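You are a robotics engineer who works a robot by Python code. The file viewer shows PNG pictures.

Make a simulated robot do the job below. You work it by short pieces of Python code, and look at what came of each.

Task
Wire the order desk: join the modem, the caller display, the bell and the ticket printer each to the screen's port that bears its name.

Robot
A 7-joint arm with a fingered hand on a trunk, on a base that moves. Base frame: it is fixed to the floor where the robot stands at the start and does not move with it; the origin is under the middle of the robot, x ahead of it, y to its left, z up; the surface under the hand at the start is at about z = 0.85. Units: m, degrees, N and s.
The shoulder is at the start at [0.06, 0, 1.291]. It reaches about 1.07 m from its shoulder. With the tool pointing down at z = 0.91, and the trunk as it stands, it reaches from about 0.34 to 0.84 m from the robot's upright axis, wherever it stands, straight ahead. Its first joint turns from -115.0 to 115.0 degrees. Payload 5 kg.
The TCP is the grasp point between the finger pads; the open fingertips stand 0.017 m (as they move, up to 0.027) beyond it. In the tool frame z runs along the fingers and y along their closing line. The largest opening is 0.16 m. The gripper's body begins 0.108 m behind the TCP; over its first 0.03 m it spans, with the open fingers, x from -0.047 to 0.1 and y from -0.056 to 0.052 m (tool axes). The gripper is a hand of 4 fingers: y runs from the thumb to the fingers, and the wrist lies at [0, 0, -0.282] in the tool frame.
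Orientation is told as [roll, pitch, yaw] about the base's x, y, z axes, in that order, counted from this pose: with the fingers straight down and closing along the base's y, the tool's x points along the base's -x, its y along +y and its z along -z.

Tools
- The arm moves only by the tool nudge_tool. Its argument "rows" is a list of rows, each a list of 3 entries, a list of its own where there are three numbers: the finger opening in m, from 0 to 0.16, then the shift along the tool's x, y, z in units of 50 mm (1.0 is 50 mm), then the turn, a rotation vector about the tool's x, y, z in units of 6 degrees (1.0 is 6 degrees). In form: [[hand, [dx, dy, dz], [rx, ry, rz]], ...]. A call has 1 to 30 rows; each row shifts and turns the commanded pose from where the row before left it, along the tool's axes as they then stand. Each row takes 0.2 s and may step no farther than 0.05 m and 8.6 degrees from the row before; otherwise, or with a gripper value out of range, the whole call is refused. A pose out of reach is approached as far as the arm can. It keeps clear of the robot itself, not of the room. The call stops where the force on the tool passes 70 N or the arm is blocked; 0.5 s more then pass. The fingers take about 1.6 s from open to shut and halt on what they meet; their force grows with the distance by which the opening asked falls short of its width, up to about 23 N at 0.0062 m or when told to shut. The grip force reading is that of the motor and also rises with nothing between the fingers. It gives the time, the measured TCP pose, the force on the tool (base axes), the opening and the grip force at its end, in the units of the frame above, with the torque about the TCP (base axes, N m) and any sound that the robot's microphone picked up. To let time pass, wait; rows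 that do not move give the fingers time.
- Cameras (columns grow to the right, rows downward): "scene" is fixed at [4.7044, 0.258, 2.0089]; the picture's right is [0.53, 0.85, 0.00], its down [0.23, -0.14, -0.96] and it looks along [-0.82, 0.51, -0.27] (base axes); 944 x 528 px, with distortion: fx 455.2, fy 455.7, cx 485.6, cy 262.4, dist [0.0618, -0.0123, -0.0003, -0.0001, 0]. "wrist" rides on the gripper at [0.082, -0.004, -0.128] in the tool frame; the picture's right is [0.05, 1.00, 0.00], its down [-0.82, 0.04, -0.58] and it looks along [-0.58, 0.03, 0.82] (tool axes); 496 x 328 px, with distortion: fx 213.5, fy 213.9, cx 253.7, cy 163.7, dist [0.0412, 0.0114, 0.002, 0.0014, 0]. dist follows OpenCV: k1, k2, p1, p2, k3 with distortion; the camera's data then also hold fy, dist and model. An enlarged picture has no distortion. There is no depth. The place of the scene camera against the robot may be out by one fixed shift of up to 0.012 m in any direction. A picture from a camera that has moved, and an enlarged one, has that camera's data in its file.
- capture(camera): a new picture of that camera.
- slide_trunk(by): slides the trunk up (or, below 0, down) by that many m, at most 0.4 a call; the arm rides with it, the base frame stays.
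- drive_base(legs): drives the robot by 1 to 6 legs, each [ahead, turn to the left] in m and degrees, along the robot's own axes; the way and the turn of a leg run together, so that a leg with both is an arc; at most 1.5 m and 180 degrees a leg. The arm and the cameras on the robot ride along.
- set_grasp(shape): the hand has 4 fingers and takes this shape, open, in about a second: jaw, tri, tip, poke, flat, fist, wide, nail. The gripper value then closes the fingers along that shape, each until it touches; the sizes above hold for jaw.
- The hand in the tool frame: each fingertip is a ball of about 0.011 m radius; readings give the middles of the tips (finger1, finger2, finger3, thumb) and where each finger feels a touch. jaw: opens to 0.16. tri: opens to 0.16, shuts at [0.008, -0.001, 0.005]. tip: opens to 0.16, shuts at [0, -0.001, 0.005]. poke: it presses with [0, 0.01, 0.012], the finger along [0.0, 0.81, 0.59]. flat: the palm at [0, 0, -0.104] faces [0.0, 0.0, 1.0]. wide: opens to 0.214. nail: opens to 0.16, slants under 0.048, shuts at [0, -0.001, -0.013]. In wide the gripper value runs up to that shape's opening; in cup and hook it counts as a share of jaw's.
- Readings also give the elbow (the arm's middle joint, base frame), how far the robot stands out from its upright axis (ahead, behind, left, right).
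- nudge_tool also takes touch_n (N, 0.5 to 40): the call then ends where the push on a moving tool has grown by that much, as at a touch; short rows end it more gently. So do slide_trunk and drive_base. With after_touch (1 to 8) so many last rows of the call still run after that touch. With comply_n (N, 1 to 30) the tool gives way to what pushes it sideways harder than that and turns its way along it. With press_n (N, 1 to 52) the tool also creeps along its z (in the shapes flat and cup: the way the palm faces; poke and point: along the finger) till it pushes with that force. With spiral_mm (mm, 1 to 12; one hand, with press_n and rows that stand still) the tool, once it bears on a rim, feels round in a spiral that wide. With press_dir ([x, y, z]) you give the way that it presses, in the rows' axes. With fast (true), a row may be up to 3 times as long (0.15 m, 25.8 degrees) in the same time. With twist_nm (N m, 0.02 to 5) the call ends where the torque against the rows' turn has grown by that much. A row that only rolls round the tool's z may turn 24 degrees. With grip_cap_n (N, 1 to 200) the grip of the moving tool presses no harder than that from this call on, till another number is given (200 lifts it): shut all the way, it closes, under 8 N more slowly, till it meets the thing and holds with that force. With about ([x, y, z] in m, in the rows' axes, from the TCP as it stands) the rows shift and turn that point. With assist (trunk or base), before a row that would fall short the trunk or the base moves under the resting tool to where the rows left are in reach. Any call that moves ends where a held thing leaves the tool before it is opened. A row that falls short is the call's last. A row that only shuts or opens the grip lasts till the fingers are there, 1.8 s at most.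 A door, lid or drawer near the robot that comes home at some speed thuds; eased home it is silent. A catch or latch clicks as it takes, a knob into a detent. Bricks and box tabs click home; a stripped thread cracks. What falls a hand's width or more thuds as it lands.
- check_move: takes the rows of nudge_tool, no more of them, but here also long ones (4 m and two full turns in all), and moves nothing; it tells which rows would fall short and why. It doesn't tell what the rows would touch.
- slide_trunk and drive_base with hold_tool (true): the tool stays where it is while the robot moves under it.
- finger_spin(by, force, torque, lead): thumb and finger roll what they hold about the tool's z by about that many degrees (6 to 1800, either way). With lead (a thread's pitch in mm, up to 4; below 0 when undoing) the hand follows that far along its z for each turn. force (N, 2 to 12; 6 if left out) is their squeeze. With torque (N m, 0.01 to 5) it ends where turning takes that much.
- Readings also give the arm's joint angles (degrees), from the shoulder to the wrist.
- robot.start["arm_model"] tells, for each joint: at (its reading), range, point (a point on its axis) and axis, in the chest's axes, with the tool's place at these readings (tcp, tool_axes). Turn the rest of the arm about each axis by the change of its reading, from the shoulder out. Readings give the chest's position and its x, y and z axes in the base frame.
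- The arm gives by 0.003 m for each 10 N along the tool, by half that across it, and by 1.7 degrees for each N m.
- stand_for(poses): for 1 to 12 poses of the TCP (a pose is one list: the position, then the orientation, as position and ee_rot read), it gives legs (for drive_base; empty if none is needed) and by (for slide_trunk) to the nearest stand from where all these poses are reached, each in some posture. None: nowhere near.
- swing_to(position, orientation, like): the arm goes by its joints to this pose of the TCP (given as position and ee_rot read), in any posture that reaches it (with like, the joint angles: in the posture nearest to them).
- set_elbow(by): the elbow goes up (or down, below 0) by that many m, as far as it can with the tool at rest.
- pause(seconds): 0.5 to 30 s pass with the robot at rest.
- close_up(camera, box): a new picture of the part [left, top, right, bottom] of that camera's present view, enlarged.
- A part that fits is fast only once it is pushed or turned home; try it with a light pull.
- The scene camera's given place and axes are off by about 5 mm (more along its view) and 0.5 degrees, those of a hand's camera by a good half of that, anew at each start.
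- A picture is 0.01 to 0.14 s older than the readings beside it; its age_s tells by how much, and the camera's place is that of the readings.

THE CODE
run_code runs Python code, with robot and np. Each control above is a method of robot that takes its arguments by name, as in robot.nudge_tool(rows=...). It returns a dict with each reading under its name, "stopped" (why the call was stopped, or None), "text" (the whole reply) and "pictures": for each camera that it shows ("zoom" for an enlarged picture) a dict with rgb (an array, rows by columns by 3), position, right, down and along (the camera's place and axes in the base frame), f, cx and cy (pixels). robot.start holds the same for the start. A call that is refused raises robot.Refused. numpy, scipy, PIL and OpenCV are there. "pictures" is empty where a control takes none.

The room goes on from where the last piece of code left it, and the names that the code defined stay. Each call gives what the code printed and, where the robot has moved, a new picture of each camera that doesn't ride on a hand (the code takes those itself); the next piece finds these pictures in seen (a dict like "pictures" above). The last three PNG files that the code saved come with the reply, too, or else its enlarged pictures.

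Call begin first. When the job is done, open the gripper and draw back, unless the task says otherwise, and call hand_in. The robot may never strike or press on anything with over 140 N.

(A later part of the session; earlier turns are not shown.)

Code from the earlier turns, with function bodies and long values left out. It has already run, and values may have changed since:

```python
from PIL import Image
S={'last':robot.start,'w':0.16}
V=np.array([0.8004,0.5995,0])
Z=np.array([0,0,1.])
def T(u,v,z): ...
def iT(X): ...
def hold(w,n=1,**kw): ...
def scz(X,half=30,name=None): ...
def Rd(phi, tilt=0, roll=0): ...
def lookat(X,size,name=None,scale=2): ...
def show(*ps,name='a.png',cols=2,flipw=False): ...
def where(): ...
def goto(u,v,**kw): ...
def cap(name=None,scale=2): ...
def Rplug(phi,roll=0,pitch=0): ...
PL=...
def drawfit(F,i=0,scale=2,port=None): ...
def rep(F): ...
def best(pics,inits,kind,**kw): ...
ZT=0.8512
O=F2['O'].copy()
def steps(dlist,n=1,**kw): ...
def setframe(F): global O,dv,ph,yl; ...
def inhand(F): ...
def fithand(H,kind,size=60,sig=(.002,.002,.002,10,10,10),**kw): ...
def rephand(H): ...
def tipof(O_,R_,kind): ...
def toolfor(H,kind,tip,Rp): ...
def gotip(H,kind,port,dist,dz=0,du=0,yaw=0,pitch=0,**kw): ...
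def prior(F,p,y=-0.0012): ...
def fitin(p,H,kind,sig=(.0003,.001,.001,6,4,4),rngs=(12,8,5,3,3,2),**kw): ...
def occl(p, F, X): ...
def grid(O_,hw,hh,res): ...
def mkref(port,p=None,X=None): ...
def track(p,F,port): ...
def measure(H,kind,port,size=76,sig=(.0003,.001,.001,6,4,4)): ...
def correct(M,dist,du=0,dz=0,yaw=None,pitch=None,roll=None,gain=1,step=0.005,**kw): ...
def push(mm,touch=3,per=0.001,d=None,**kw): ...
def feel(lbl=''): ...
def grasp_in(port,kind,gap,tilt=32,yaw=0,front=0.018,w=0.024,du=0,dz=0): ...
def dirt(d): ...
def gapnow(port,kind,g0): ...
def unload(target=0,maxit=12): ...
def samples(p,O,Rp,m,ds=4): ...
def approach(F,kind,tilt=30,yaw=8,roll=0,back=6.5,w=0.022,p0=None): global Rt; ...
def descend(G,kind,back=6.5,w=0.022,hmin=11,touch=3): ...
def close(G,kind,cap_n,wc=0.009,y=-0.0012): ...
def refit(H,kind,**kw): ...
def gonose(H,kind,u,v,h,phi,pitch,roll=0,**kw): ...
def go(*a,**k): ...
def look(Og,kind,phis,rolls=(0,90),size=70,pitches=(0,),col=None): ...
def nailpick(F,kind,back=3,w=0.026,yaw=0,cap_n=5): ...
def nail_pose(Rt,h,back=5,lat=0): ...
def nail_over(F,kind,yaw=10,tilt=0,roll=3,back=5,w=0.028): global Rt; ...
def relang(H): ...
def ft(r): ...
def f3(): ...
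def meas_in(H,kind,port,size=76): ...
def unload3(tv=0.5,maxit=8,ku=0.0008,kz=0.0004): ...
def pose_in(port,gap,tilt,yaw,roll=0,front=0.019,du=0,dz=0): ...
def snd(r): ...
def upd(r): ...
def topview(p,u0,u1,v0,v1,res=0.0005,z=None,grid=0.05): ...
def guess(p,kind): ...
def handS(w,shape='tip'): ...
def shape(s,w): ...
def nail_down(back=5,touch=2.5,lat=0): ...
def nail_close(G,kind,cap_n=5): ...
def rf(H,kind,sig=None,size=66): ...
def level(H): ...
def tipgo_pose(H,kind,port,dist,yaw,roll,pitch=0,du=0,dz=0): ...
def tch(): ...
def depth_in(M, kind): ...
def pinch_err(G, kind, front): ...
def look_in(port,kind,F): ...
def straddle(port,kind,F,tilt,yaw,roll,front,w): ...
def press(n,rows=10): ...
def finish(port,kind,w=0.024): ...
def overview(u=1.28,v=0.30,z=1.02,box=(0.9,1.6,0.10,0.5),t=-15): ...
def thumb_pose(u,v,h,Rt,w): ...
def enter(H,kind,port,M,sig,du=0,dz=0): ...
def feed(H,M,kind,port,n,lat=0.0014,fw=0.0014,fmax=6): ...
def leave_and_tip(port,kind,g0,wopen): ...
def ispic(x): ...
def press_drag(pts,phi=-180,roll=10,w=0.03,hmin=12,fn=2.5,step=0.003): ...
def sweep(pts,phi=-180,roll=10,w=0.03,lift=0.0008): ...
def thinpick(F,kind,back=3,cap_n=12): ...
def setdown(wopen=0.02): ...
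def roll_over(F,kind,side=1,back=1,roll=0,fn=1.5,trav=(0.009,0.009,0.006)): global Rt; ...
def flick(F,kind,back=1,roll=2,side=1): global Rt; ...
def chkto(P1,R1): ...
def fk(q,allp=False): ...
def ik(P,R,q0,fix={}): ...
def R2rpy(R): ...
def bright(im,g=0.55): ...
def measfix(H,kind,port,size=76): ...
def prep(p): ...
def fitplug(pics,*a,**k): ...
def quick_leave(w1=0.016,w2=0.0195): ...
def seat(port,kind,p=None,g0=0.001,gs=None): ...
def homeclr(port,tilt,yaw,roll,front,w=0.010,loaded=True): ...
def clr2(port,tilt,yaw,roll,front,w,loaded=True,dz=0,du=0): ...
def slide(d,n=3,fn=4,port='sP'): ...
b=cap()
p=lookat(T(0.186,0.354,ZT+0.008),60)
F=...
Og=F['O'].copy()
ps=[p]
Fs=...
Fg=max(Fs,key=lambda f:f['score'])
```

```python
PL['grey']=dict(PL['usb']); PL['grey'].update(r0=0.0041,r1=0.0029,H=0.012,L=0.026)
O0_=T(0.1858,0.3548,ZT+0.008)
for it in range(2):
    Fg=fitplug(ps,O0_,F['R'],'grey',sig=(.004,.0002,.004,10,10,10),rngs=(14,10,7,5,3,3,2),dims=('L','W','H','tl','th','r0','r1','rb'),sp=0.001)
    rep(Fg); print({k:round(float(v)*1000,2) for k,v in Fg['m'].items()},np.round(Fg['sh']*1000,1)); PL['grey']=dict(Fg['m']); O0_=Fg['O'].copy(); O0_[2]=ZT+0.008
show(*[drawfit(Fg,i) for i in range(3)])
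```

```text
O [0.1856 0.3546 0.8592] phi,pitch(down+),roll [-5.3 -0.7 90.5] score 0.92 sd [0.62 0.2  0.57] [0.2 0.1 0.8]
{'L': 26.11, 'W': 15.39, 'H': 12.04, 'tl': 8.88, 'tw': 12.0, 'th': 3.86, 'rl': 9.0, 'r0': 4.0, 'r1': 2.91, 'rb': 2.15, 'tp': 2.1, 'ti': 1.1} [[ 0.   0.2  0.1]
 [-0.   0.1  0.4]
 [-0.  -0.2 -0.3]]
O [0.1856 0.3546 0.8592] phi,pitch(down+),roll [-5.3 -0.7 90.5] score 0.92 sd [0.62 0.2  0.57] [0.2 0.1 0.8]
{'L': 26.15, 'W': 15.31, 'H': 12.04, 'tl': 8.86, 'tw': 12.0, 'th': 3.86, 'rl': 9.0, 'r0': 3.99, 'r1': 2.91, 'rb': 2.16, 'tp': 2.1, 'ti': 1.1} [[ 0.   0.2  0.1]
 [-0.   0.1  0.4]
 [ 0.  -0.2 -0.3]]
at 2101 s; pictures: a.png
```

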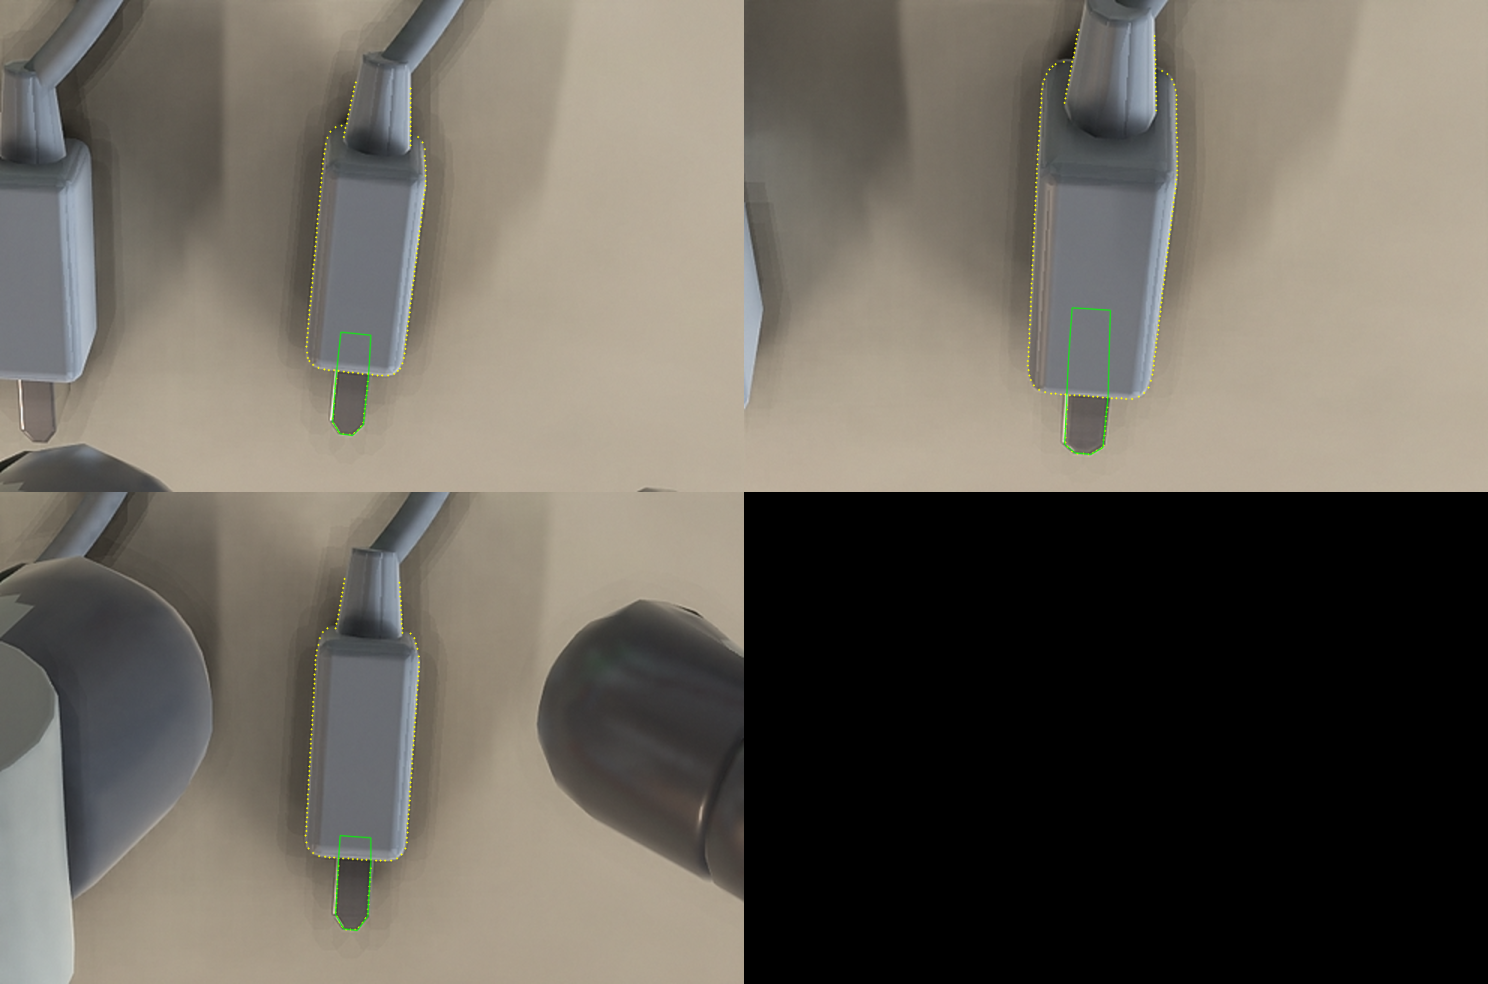

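```python
PL['grey'].update(W=0.0155,rb=0.0019,th=0.0043,tl=0.009)
Fg['pics']=ps[:1]
G=approach(Fg,'grey',tilt=0,yaw=0,back=3,w=0.017)
r=descend(G,'grey',back=3,w=0.017,hmin=14.5,touch=2.5)
a=lookat(O,80)
r=hold(0.002,6,grip_cap_n=12); print(ft(r),tch())
steps([Z*0.003]*10); print(tch(),S['last']['width'])
show(drawfit(G),a,cap(),scz(T(0.2,0.3,0.9),16))
```

```text
go [0.1851 0.3517 0.8992] clr 0.0231 f1 sign2 F [-0.2, -0.2, 0.1] J [95, 66, -26, 73, 18, 56, -139]  
O [0.1855 0.3547 0.8592] phi,pitch(down+),roll [-5.5 -0.3 90.1] score 0.90 sd [0.46 0.56 0.42] [0.3 0.1 0.8]
go [0.1876 0.3522 0.8756] clr 0.0251 f1 sign2 F [0.2, -0.8, 0.8] J [95, 68, -25, 72, 18, 55, -138]  
 [-0.6, 0.9, 0.2] None [-23.1  14.3   2.2] [16.9 12.9  2.2]
w 0.0077 g 11.7 f1 [30.2, 99.0, 2.4] f2 [-0.2, 14.3, 6.1] f3 [-29.6, 95.2, 3.7] th [0.2, -16.0, 3.9] [None, [0, 6, 6], None, [0, -6, 4]]
[None, [0, 5, 6], None, [0, -6, 4]] 0.0077
at 2111 s; pictures: scene, a.png
```

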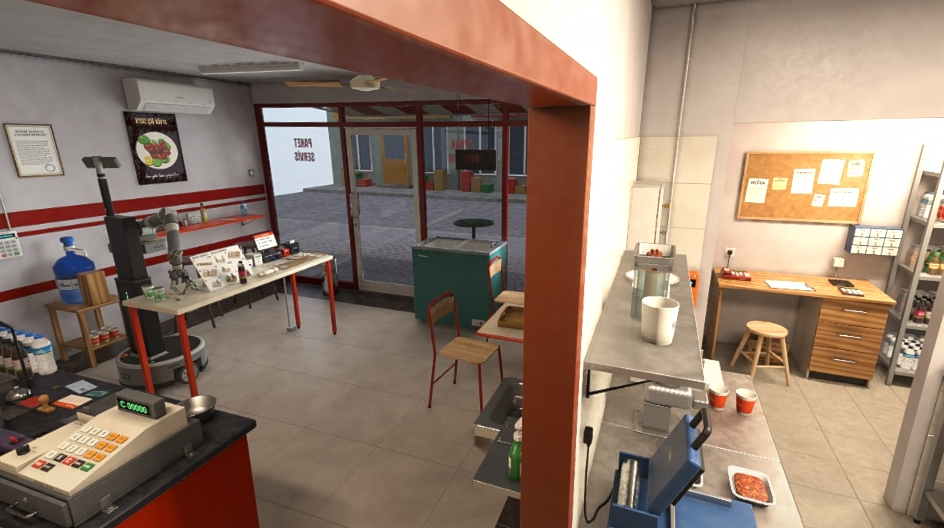

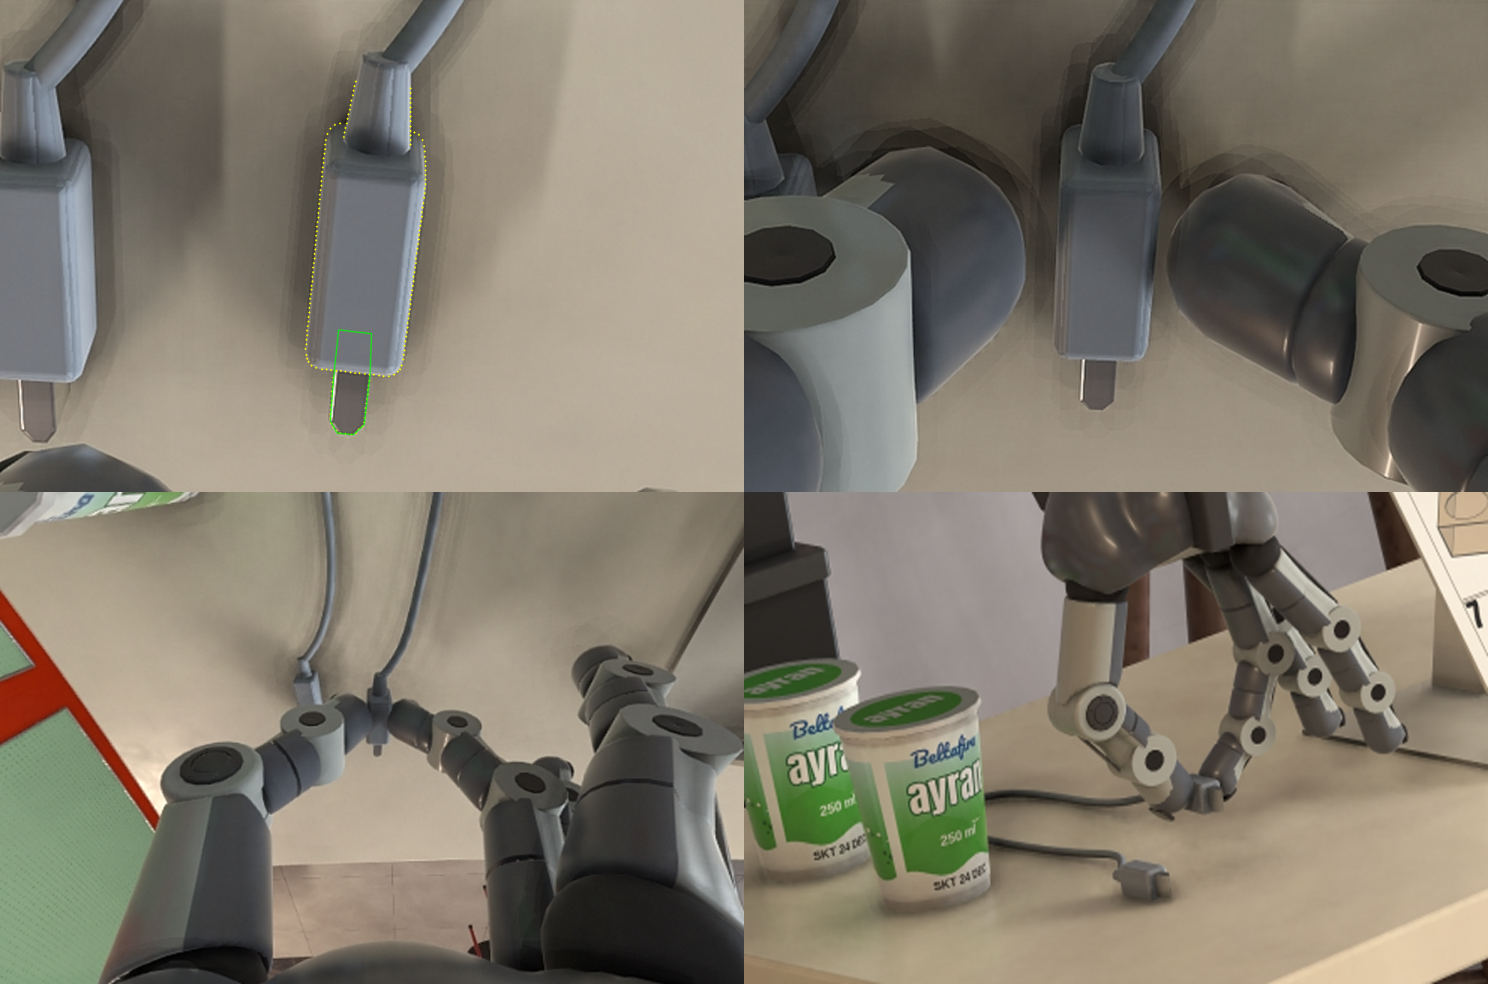

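```python
go(0.205,0.31,1.0,step=0.008,margin=0.005)
go(0.215,0.26,1.13,step=0.008,margin=0.005); a=scz(T(0.2,0.25,0.95),22)
upd(robot.slide_trunk(by=0.08)); where(); print(tch(),S['last']['trunk travel left (down, up)'])
go(0.25,0.25,1.28,Rd(-60),step=0.008,ang=3,margin=0.005); b=scz(T(0.2,0.25,1.0),28)
go(0.26,0.25,1.36,Rd(-120),step=0.008,ang=3,margin=0.005); c=scz(T(0.2,0.25,1.05),34); print(tch())
show(a,b,c,cap())
```

```text
go [0.205  0.3116 0.9992] clr 0.0344 f1 sign4 F [-1.0, -0.1, 0.9] J [91, 51, -29, 86, 14, 59, -140]  
go [0.2131 0.2609 1.1298] clr 0.022 f1 sign7 F [-1.0, 0.3, 0.1] J [85, 34, -35, 95, 4, 68, -141]  
TCP uvz [0.2139 0.2614 1.2102] robot uv [ 0.3609 -0.2691] hd 126.7
[None, [0, 6, 6], None, [0, -7, 4]] [-0.977, 0.013]
go [0.252  0.2489 1.28  ] clr 0.0864 f1 sign7 F [-0.4, 0.0, 0.2] J [69, 31, -52, 96, 4, 78, -90]  
go [0.2569 0.2502 1.3605] clr 0.1574 f1 sign7 F [0.4, 0.2, 0.2] J [59, 35, -72, 89, 5, 96, -42]  
[None, [0, 6, 6], None, [0, -6, 4]]
at 2130 s; pictures: scene, a.png
```

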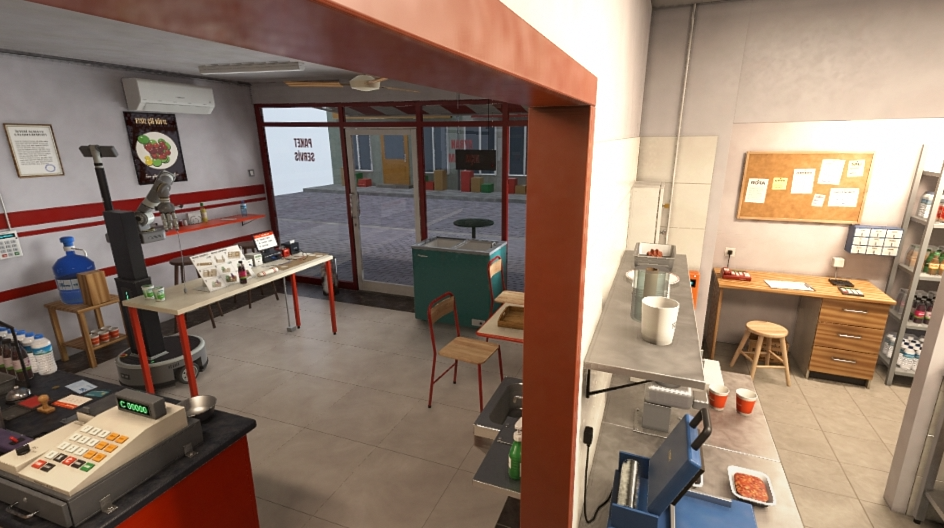

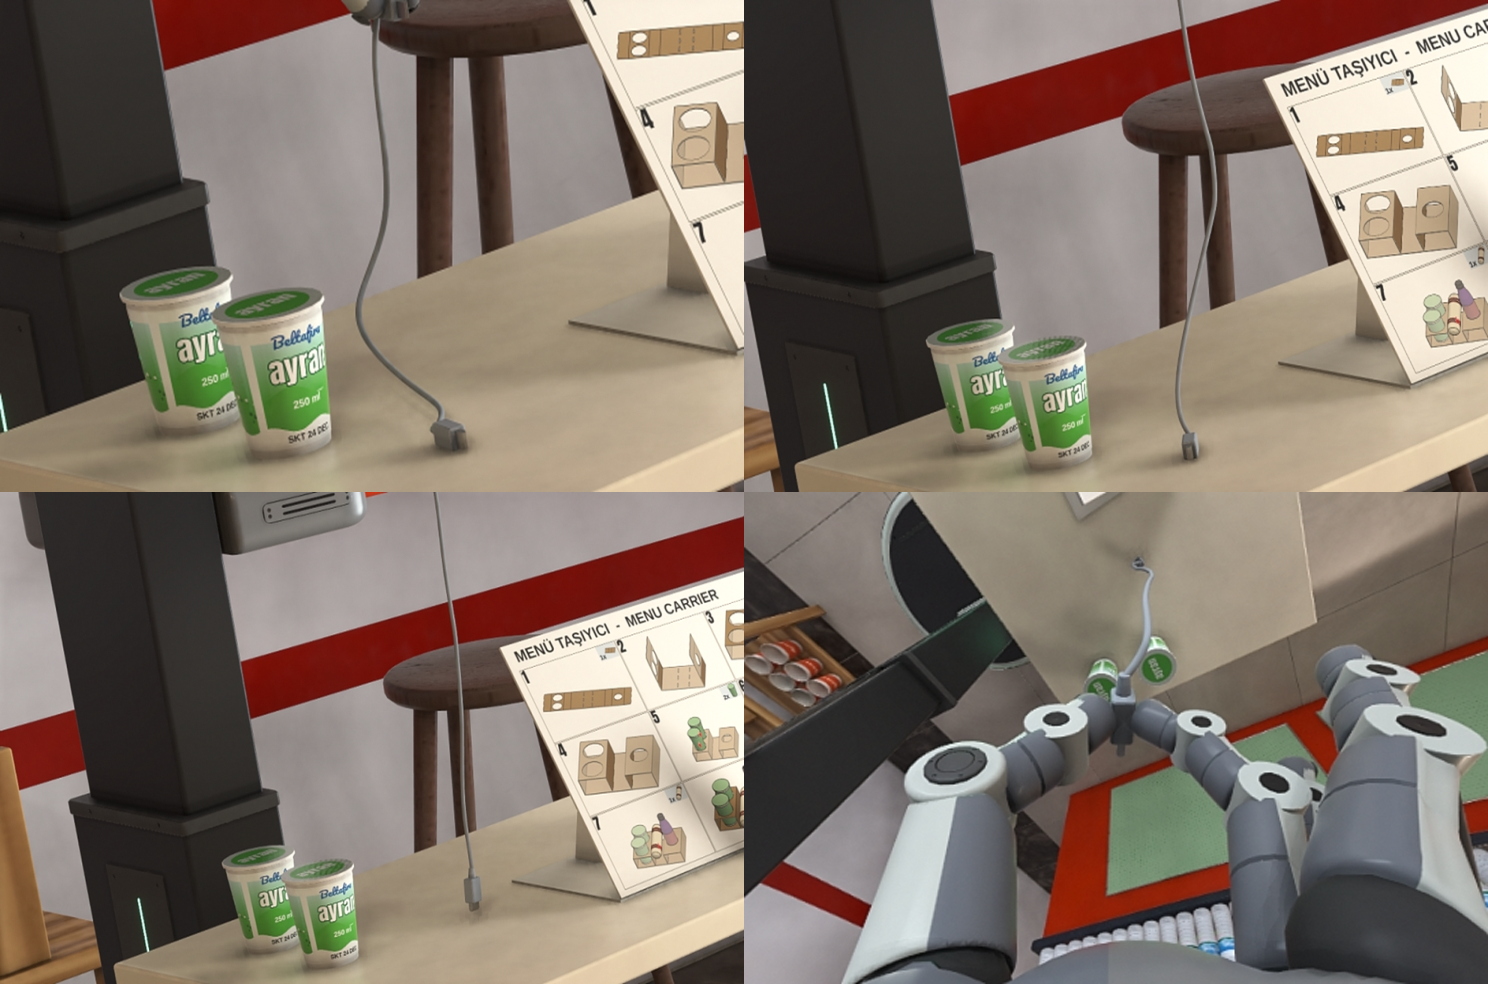

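```python
go(0.27,0.14,1.39,Rd(-165),step=0.006,ang=3,margin=0.005)
go(0.40,0.13,1.39,Rd(-180),step=0.006,ang=3,margin=0.005); upd(robot.pause(seconds=1.5)); a=cap()
r=goto(0.70,-0.268,touch_n=8); upd(robot.pause(seconds=2)); print(tch(),S['last']['joint angles'])
show(a,cap(),scz(T(0.75,0.15,1.1),45))
```

```text
go [0.2738 0.1406 1.39  ] clr 0.2405 thumb sign7 F [-0.9, -0.1, -0.3] J [36, 36, -101, 106, 5, 100, -10]  
go [0.3983 0.1301 1.3897] clr 0.275 f1 sign7 F [0.3, 1.1, 0.0] J [17, 48, -112, 112, 8, 110, 6]  
legs [[0.339, 0.0]] None
TCP uvz [0.7398 0.1301 1.3901] robot uv [ 0.6994 -0.2693] hd 126.5
[None, [0, 6, 6], None, [0, -6, 4]] [17.5, 48.5, -112.4, 111.7, 7.9, 110.6, 6.1]
at 2154 s; pictures: scene, a.png
```

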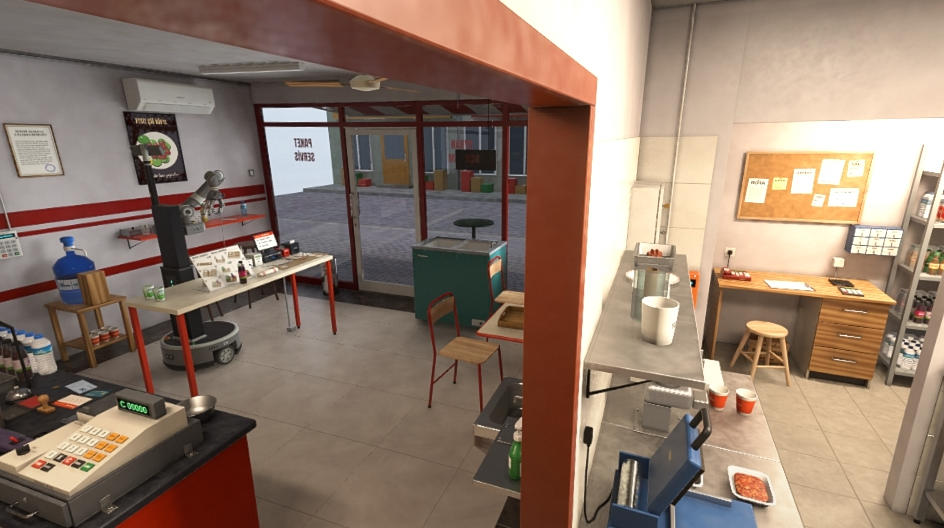

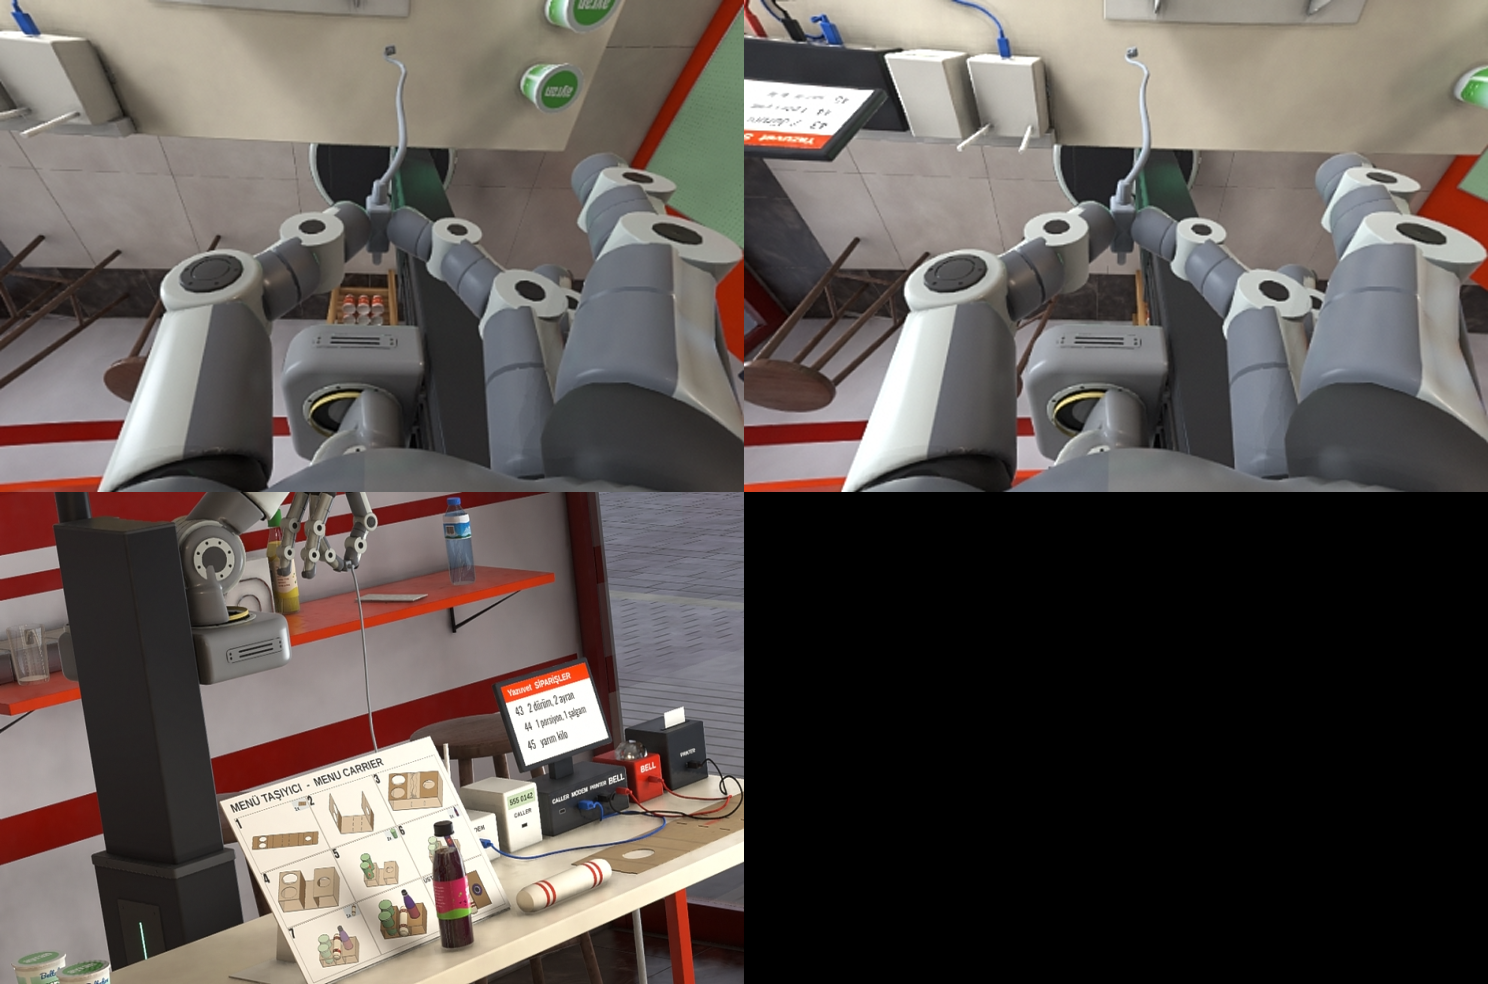

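```python
go(0.84,0.14,1.39,step=0.006,margin=0.005)
go(0.85,0.235,1.39,step=0.006,margin=0.005)
go(0.885,0.24,1.39,step=0.005,margin=0.005)
goto(1.0,-0.268,hold_tool=True); upd(robot.pause(seconds=2)); print(tch(),S['last']['joint angles'])
show(lookat(T(0.875,0.275,0.89),45),cap(),scz(T(0.88,0.27,0.92),14))
```

```text
go [0.8395 0.1394 1.3883] clr 0.2699 f1 sign7 F [0.3, -1.2, -0.3] J [9, 54, -112, 109, 10, 117, 13]  
go [0.8494 0.2345 1.3911] clr 0.2575 f1 sign7 F [-0.7, 0.4, -0.4] J [24, 55, -101, 92, 13, 121, 17]  
go [0.8873 0.2415 1.3909] clr 0.2578 f1 sign7 F [-0.2, -0.1, -1.0] J [22, 56, -101, 90, 13, 122, 20]  
legs [[0.301, 0.0]] None
TCP uvz [0.8878 0.2415 1.3904] robot uv [ 1.0054 -0.268 ] hd 126.3
[None, [0, 6, 6], None, [1, -6, 3]] [55.3, 48.0, -91.3, 87.7, 11.2, 112.5, -1.1]
at 2174 s; pictures: scene, a.png
```

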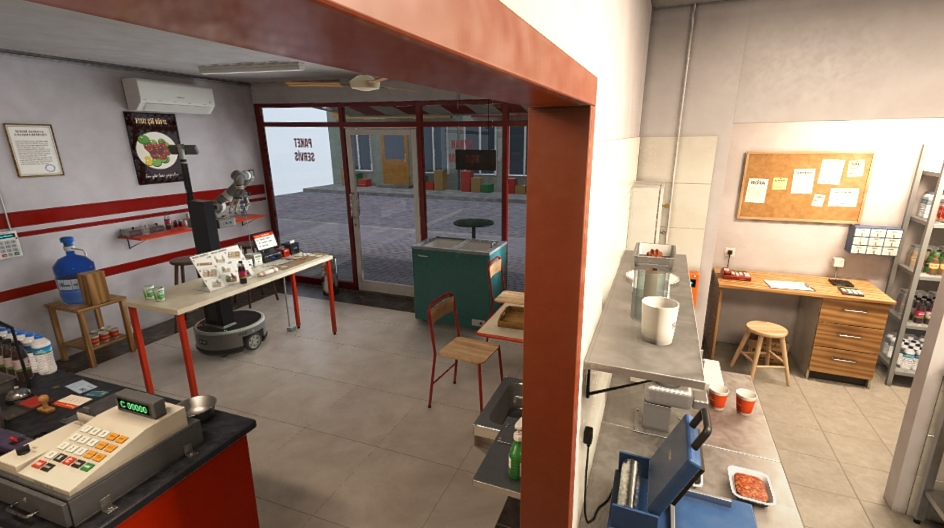

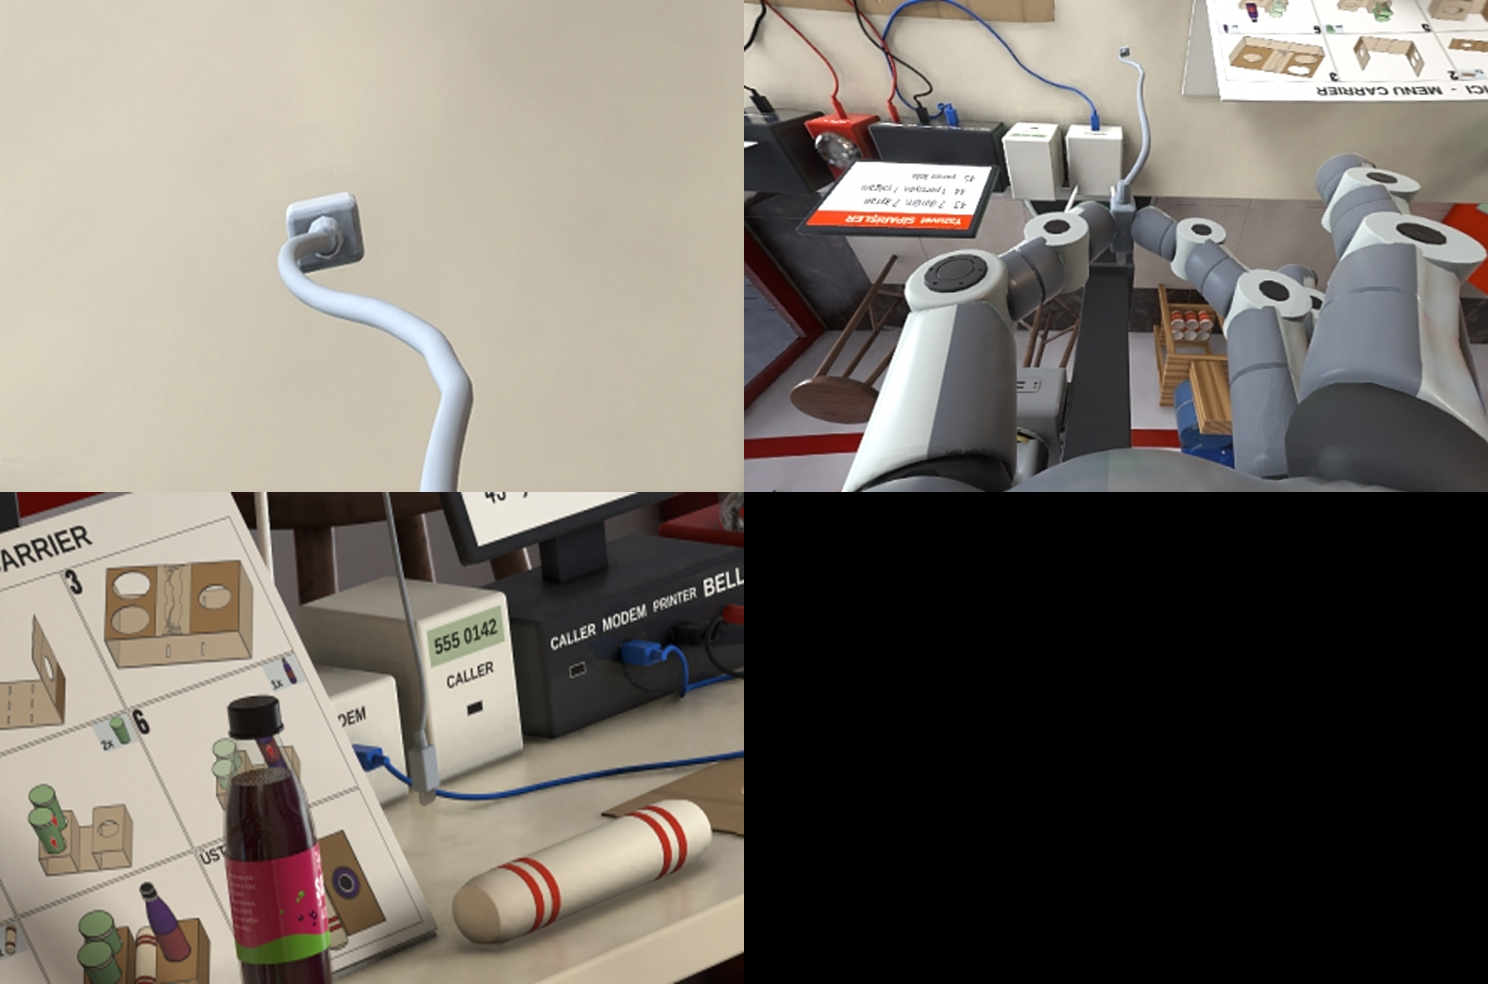

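```python
go(0.92,0.28,1.39,Rd(-270),step=0.004,ang=2.5,margin=0.005); upd(robot.pause(seconds=3))
show(lookat(T(0.885,0.275,0.89),45),cap(),scz(T(0.88,0.27,0.92),14))
```

```text
go [0.9216 0.2785 1.3906] clr 0.2581 f1 sign7 F [0.9, -0.2, 0.0] J [59, 68, -108, 82, 14, 143, 65]
at 2185 s; pictures: scene, a.png
```

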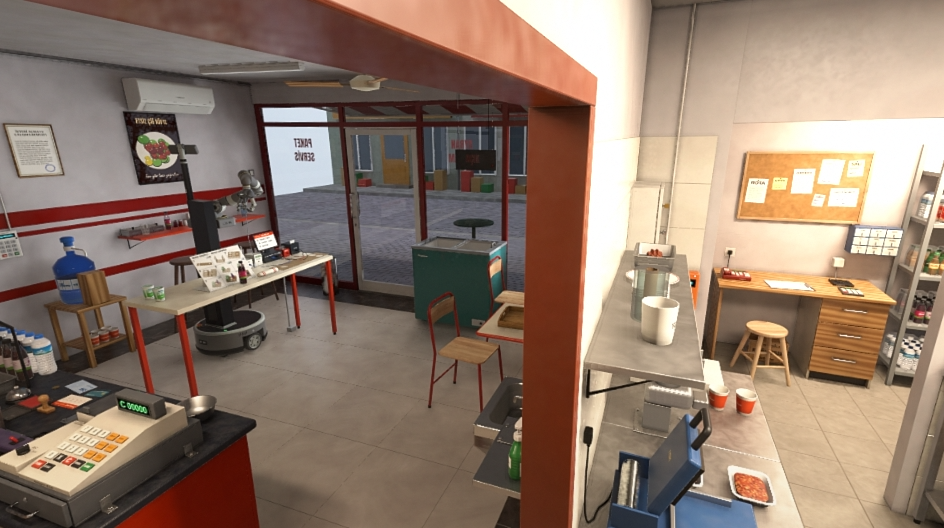

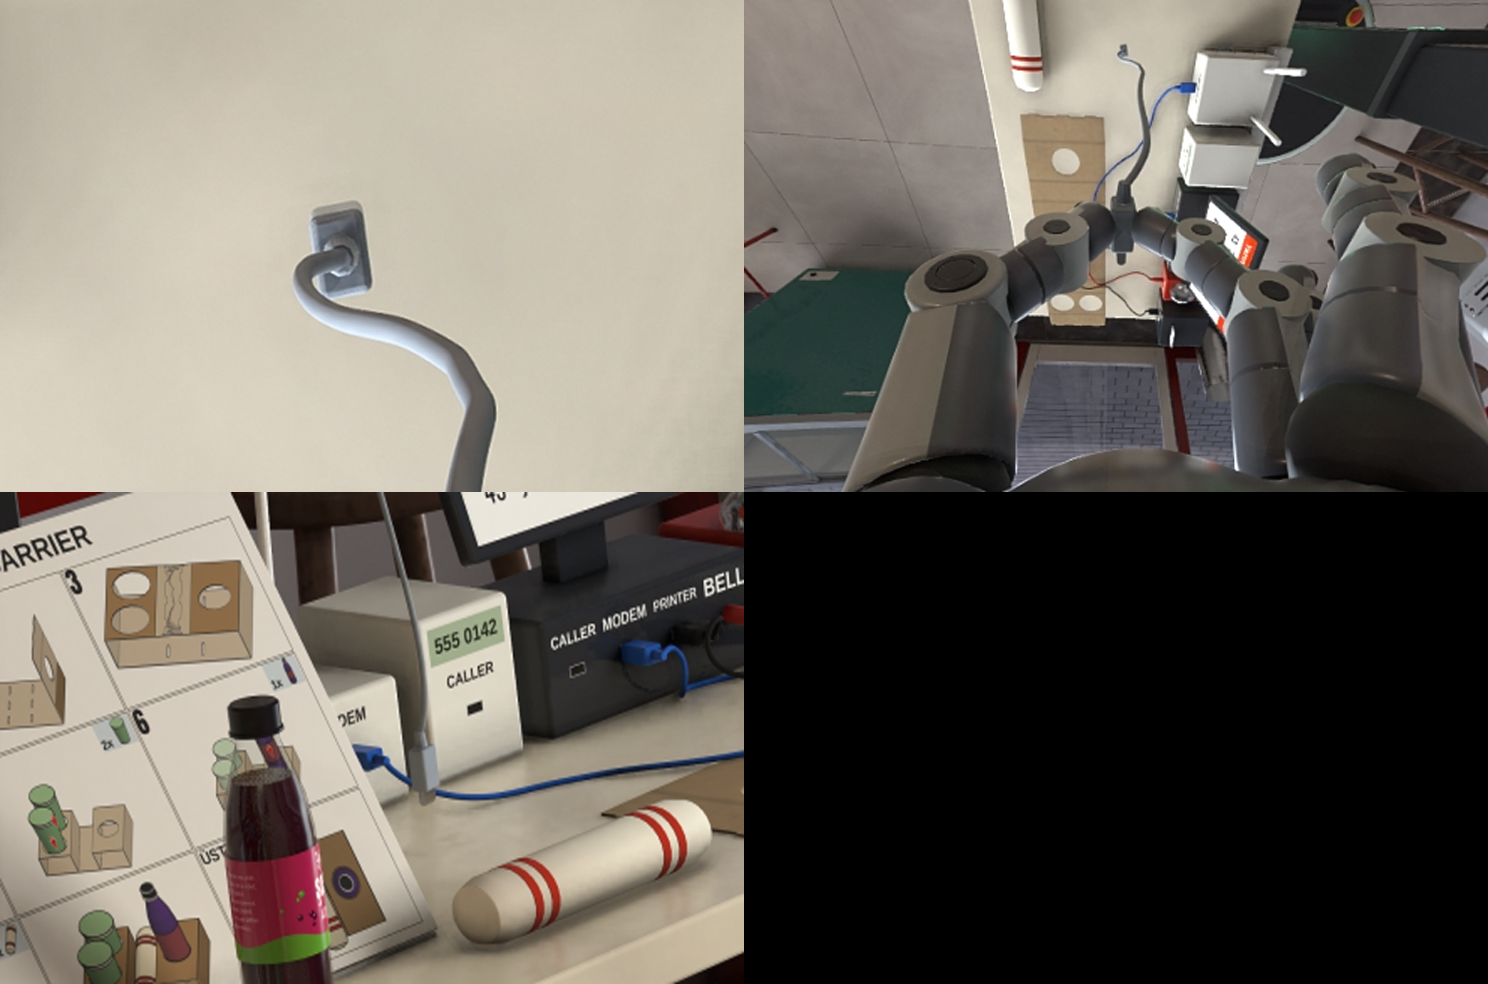

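```python
a=scz(T(0.88,0.27,0.89),7)
go(z=1.42,step=0.005,margin=0.005); upd(robot.pause(seconds=2)); b=lookat(T(0.885,0.275,0.92),45); c=scz(T(0.88,0.27,0.89),7)
upd(robot.pause(seconds=8)); d=lookat(T(0.885,0.275,0.92),45)
show(a,c,b,d)
```

```text
go [0.9194 0.2792 1.4196] clr 0.2954 f1 sign7 F [-0.2, 1.0, -0.3] J [60, 63, -106, 78, 10, 141, 69]
at 2197 s; pictures: scene, a.png
```

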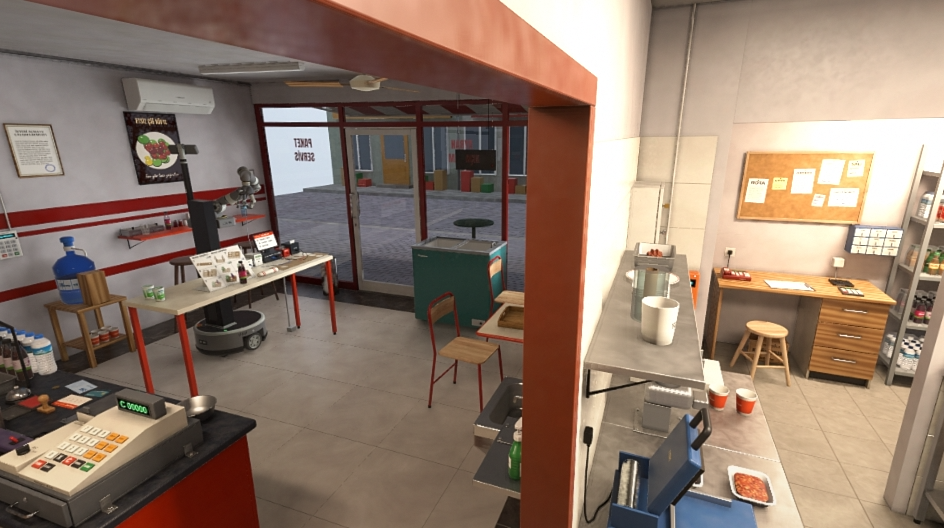

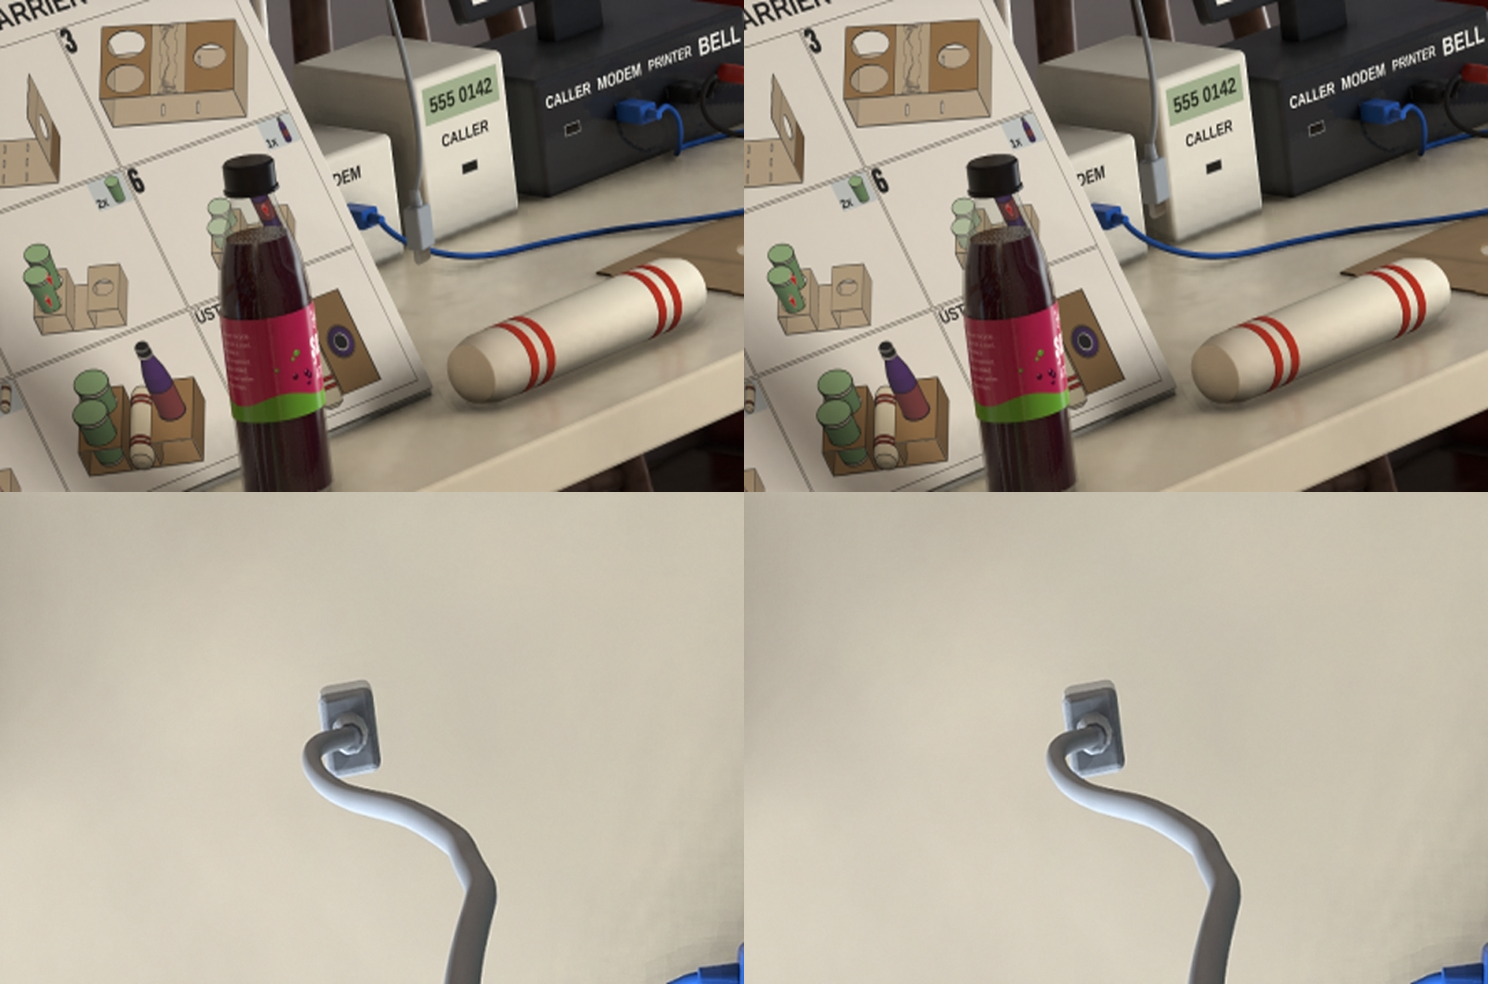

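```python
go(0.955,0.22,1.385,Rd(-180),step=0.004,ang=2.5,margin=0.005); upd(robot.pause(seconds=2)); a=lookat(T(0.945,0.255,0.89),45)
go(0.955,0.222,1.362,step=0.004,margin=0.005); b=lookat(T(0.945,0.255,0.87),45); b2=scz(T(0.945,0.255,0.88),7)
go(0.957,0.29,1.335,step=0.004,margin=0.005); upd(robot.pause(seconds=1)); c=lookat(T(0.945,0.27,0.86),45)
show(a,b,b2,c)
```

```text
go [0.9557 0.2185 1.3829] clr 0.2631 f1 sign7 F [0.8, 0.3, -1.3] J [42, 42, -92, 96, 9, 105, 10]  
go [0.9535 0.2245 1.363 ] clr 0.2412 f1 sign7 F [0.3, 0.5, 0.4] J [42, 44, -91, 97, 12, 103, 9]  
go [0.9577 0.2892 1.3354] clr 0.2161 f3 sign7 F [-0.2, -0.4, -0.5] J [51, 50, -83, 88, 17, 104, 12]
at 2214 s; pictures: scene, a.png
```

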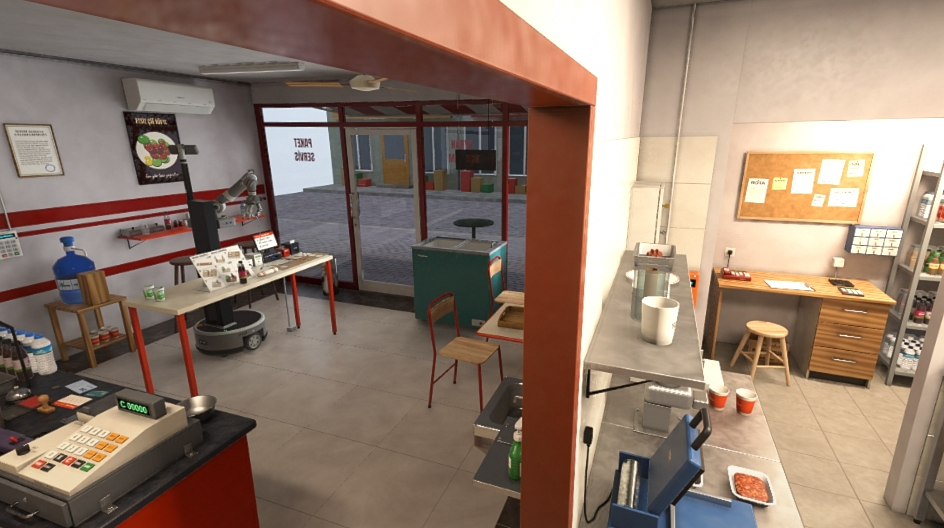

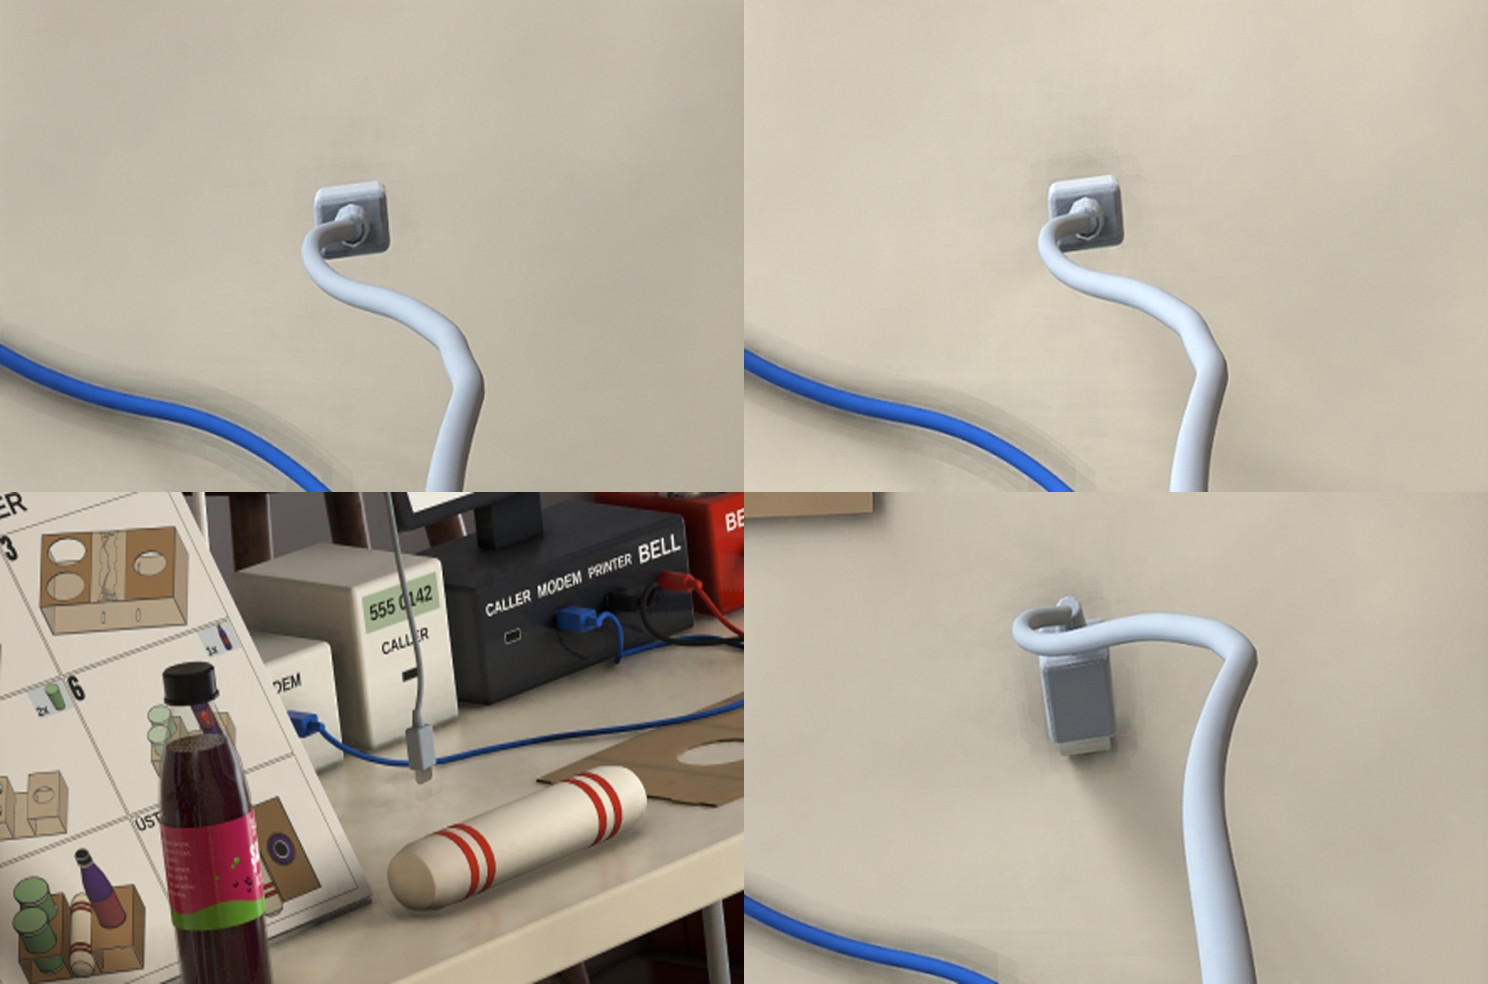

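```python
go(0.965,0.35,1.275,step=0.006,margin=0.005); a=lookat(T(0.945,0.27,0.86),60)
go(1.04,0.39,1.23,step=0.007,margin=0.005)
upd(robot.slide_trunk(by=-0.08)); where()
go(1.17,0.40,1.05,step=0.008,margin=0.005)
go(1.195,0.34,0.965,step=0.007,margin=0.005); print(tch())
show(a,cap(),scz(T(1.1,0.3,0.9),16))
```

```text
go [0.9649 0.3501 1.2741] clr 0.1702 f3 sign7 F [-1.0, 0.1, 0.2] J [58, 58, -78, 79, 24, 103, 16]  
go [1.0408 0.3901 1.2282] clr 0.1706 f3 sign7 F [0.6, -0.5, -0.2] J [55, 65, -77, 73, 30, 103, 24]  
TCP uvz [1.0407 0.391  1.1509] robot uv [ 1.0053 -0.2679] hd 126.3
go [1.1715 0.3991 1.0467] clr 0.1732 f1 wrap F [-0.1, 1.1, -0.2] J [45, 75, -75, 72, 42, 96, 36]  
go [1.195  0.3408 0.9659] clr 0.1468 f1 wrap F [0.1, 0.3, 1.3] J [36, 79, -72, 86, 52, 87, 36]  
[None, [0, 6, 6], None, [0, -6, 4]]
at 2232 s; pictures: scene, a.png
```

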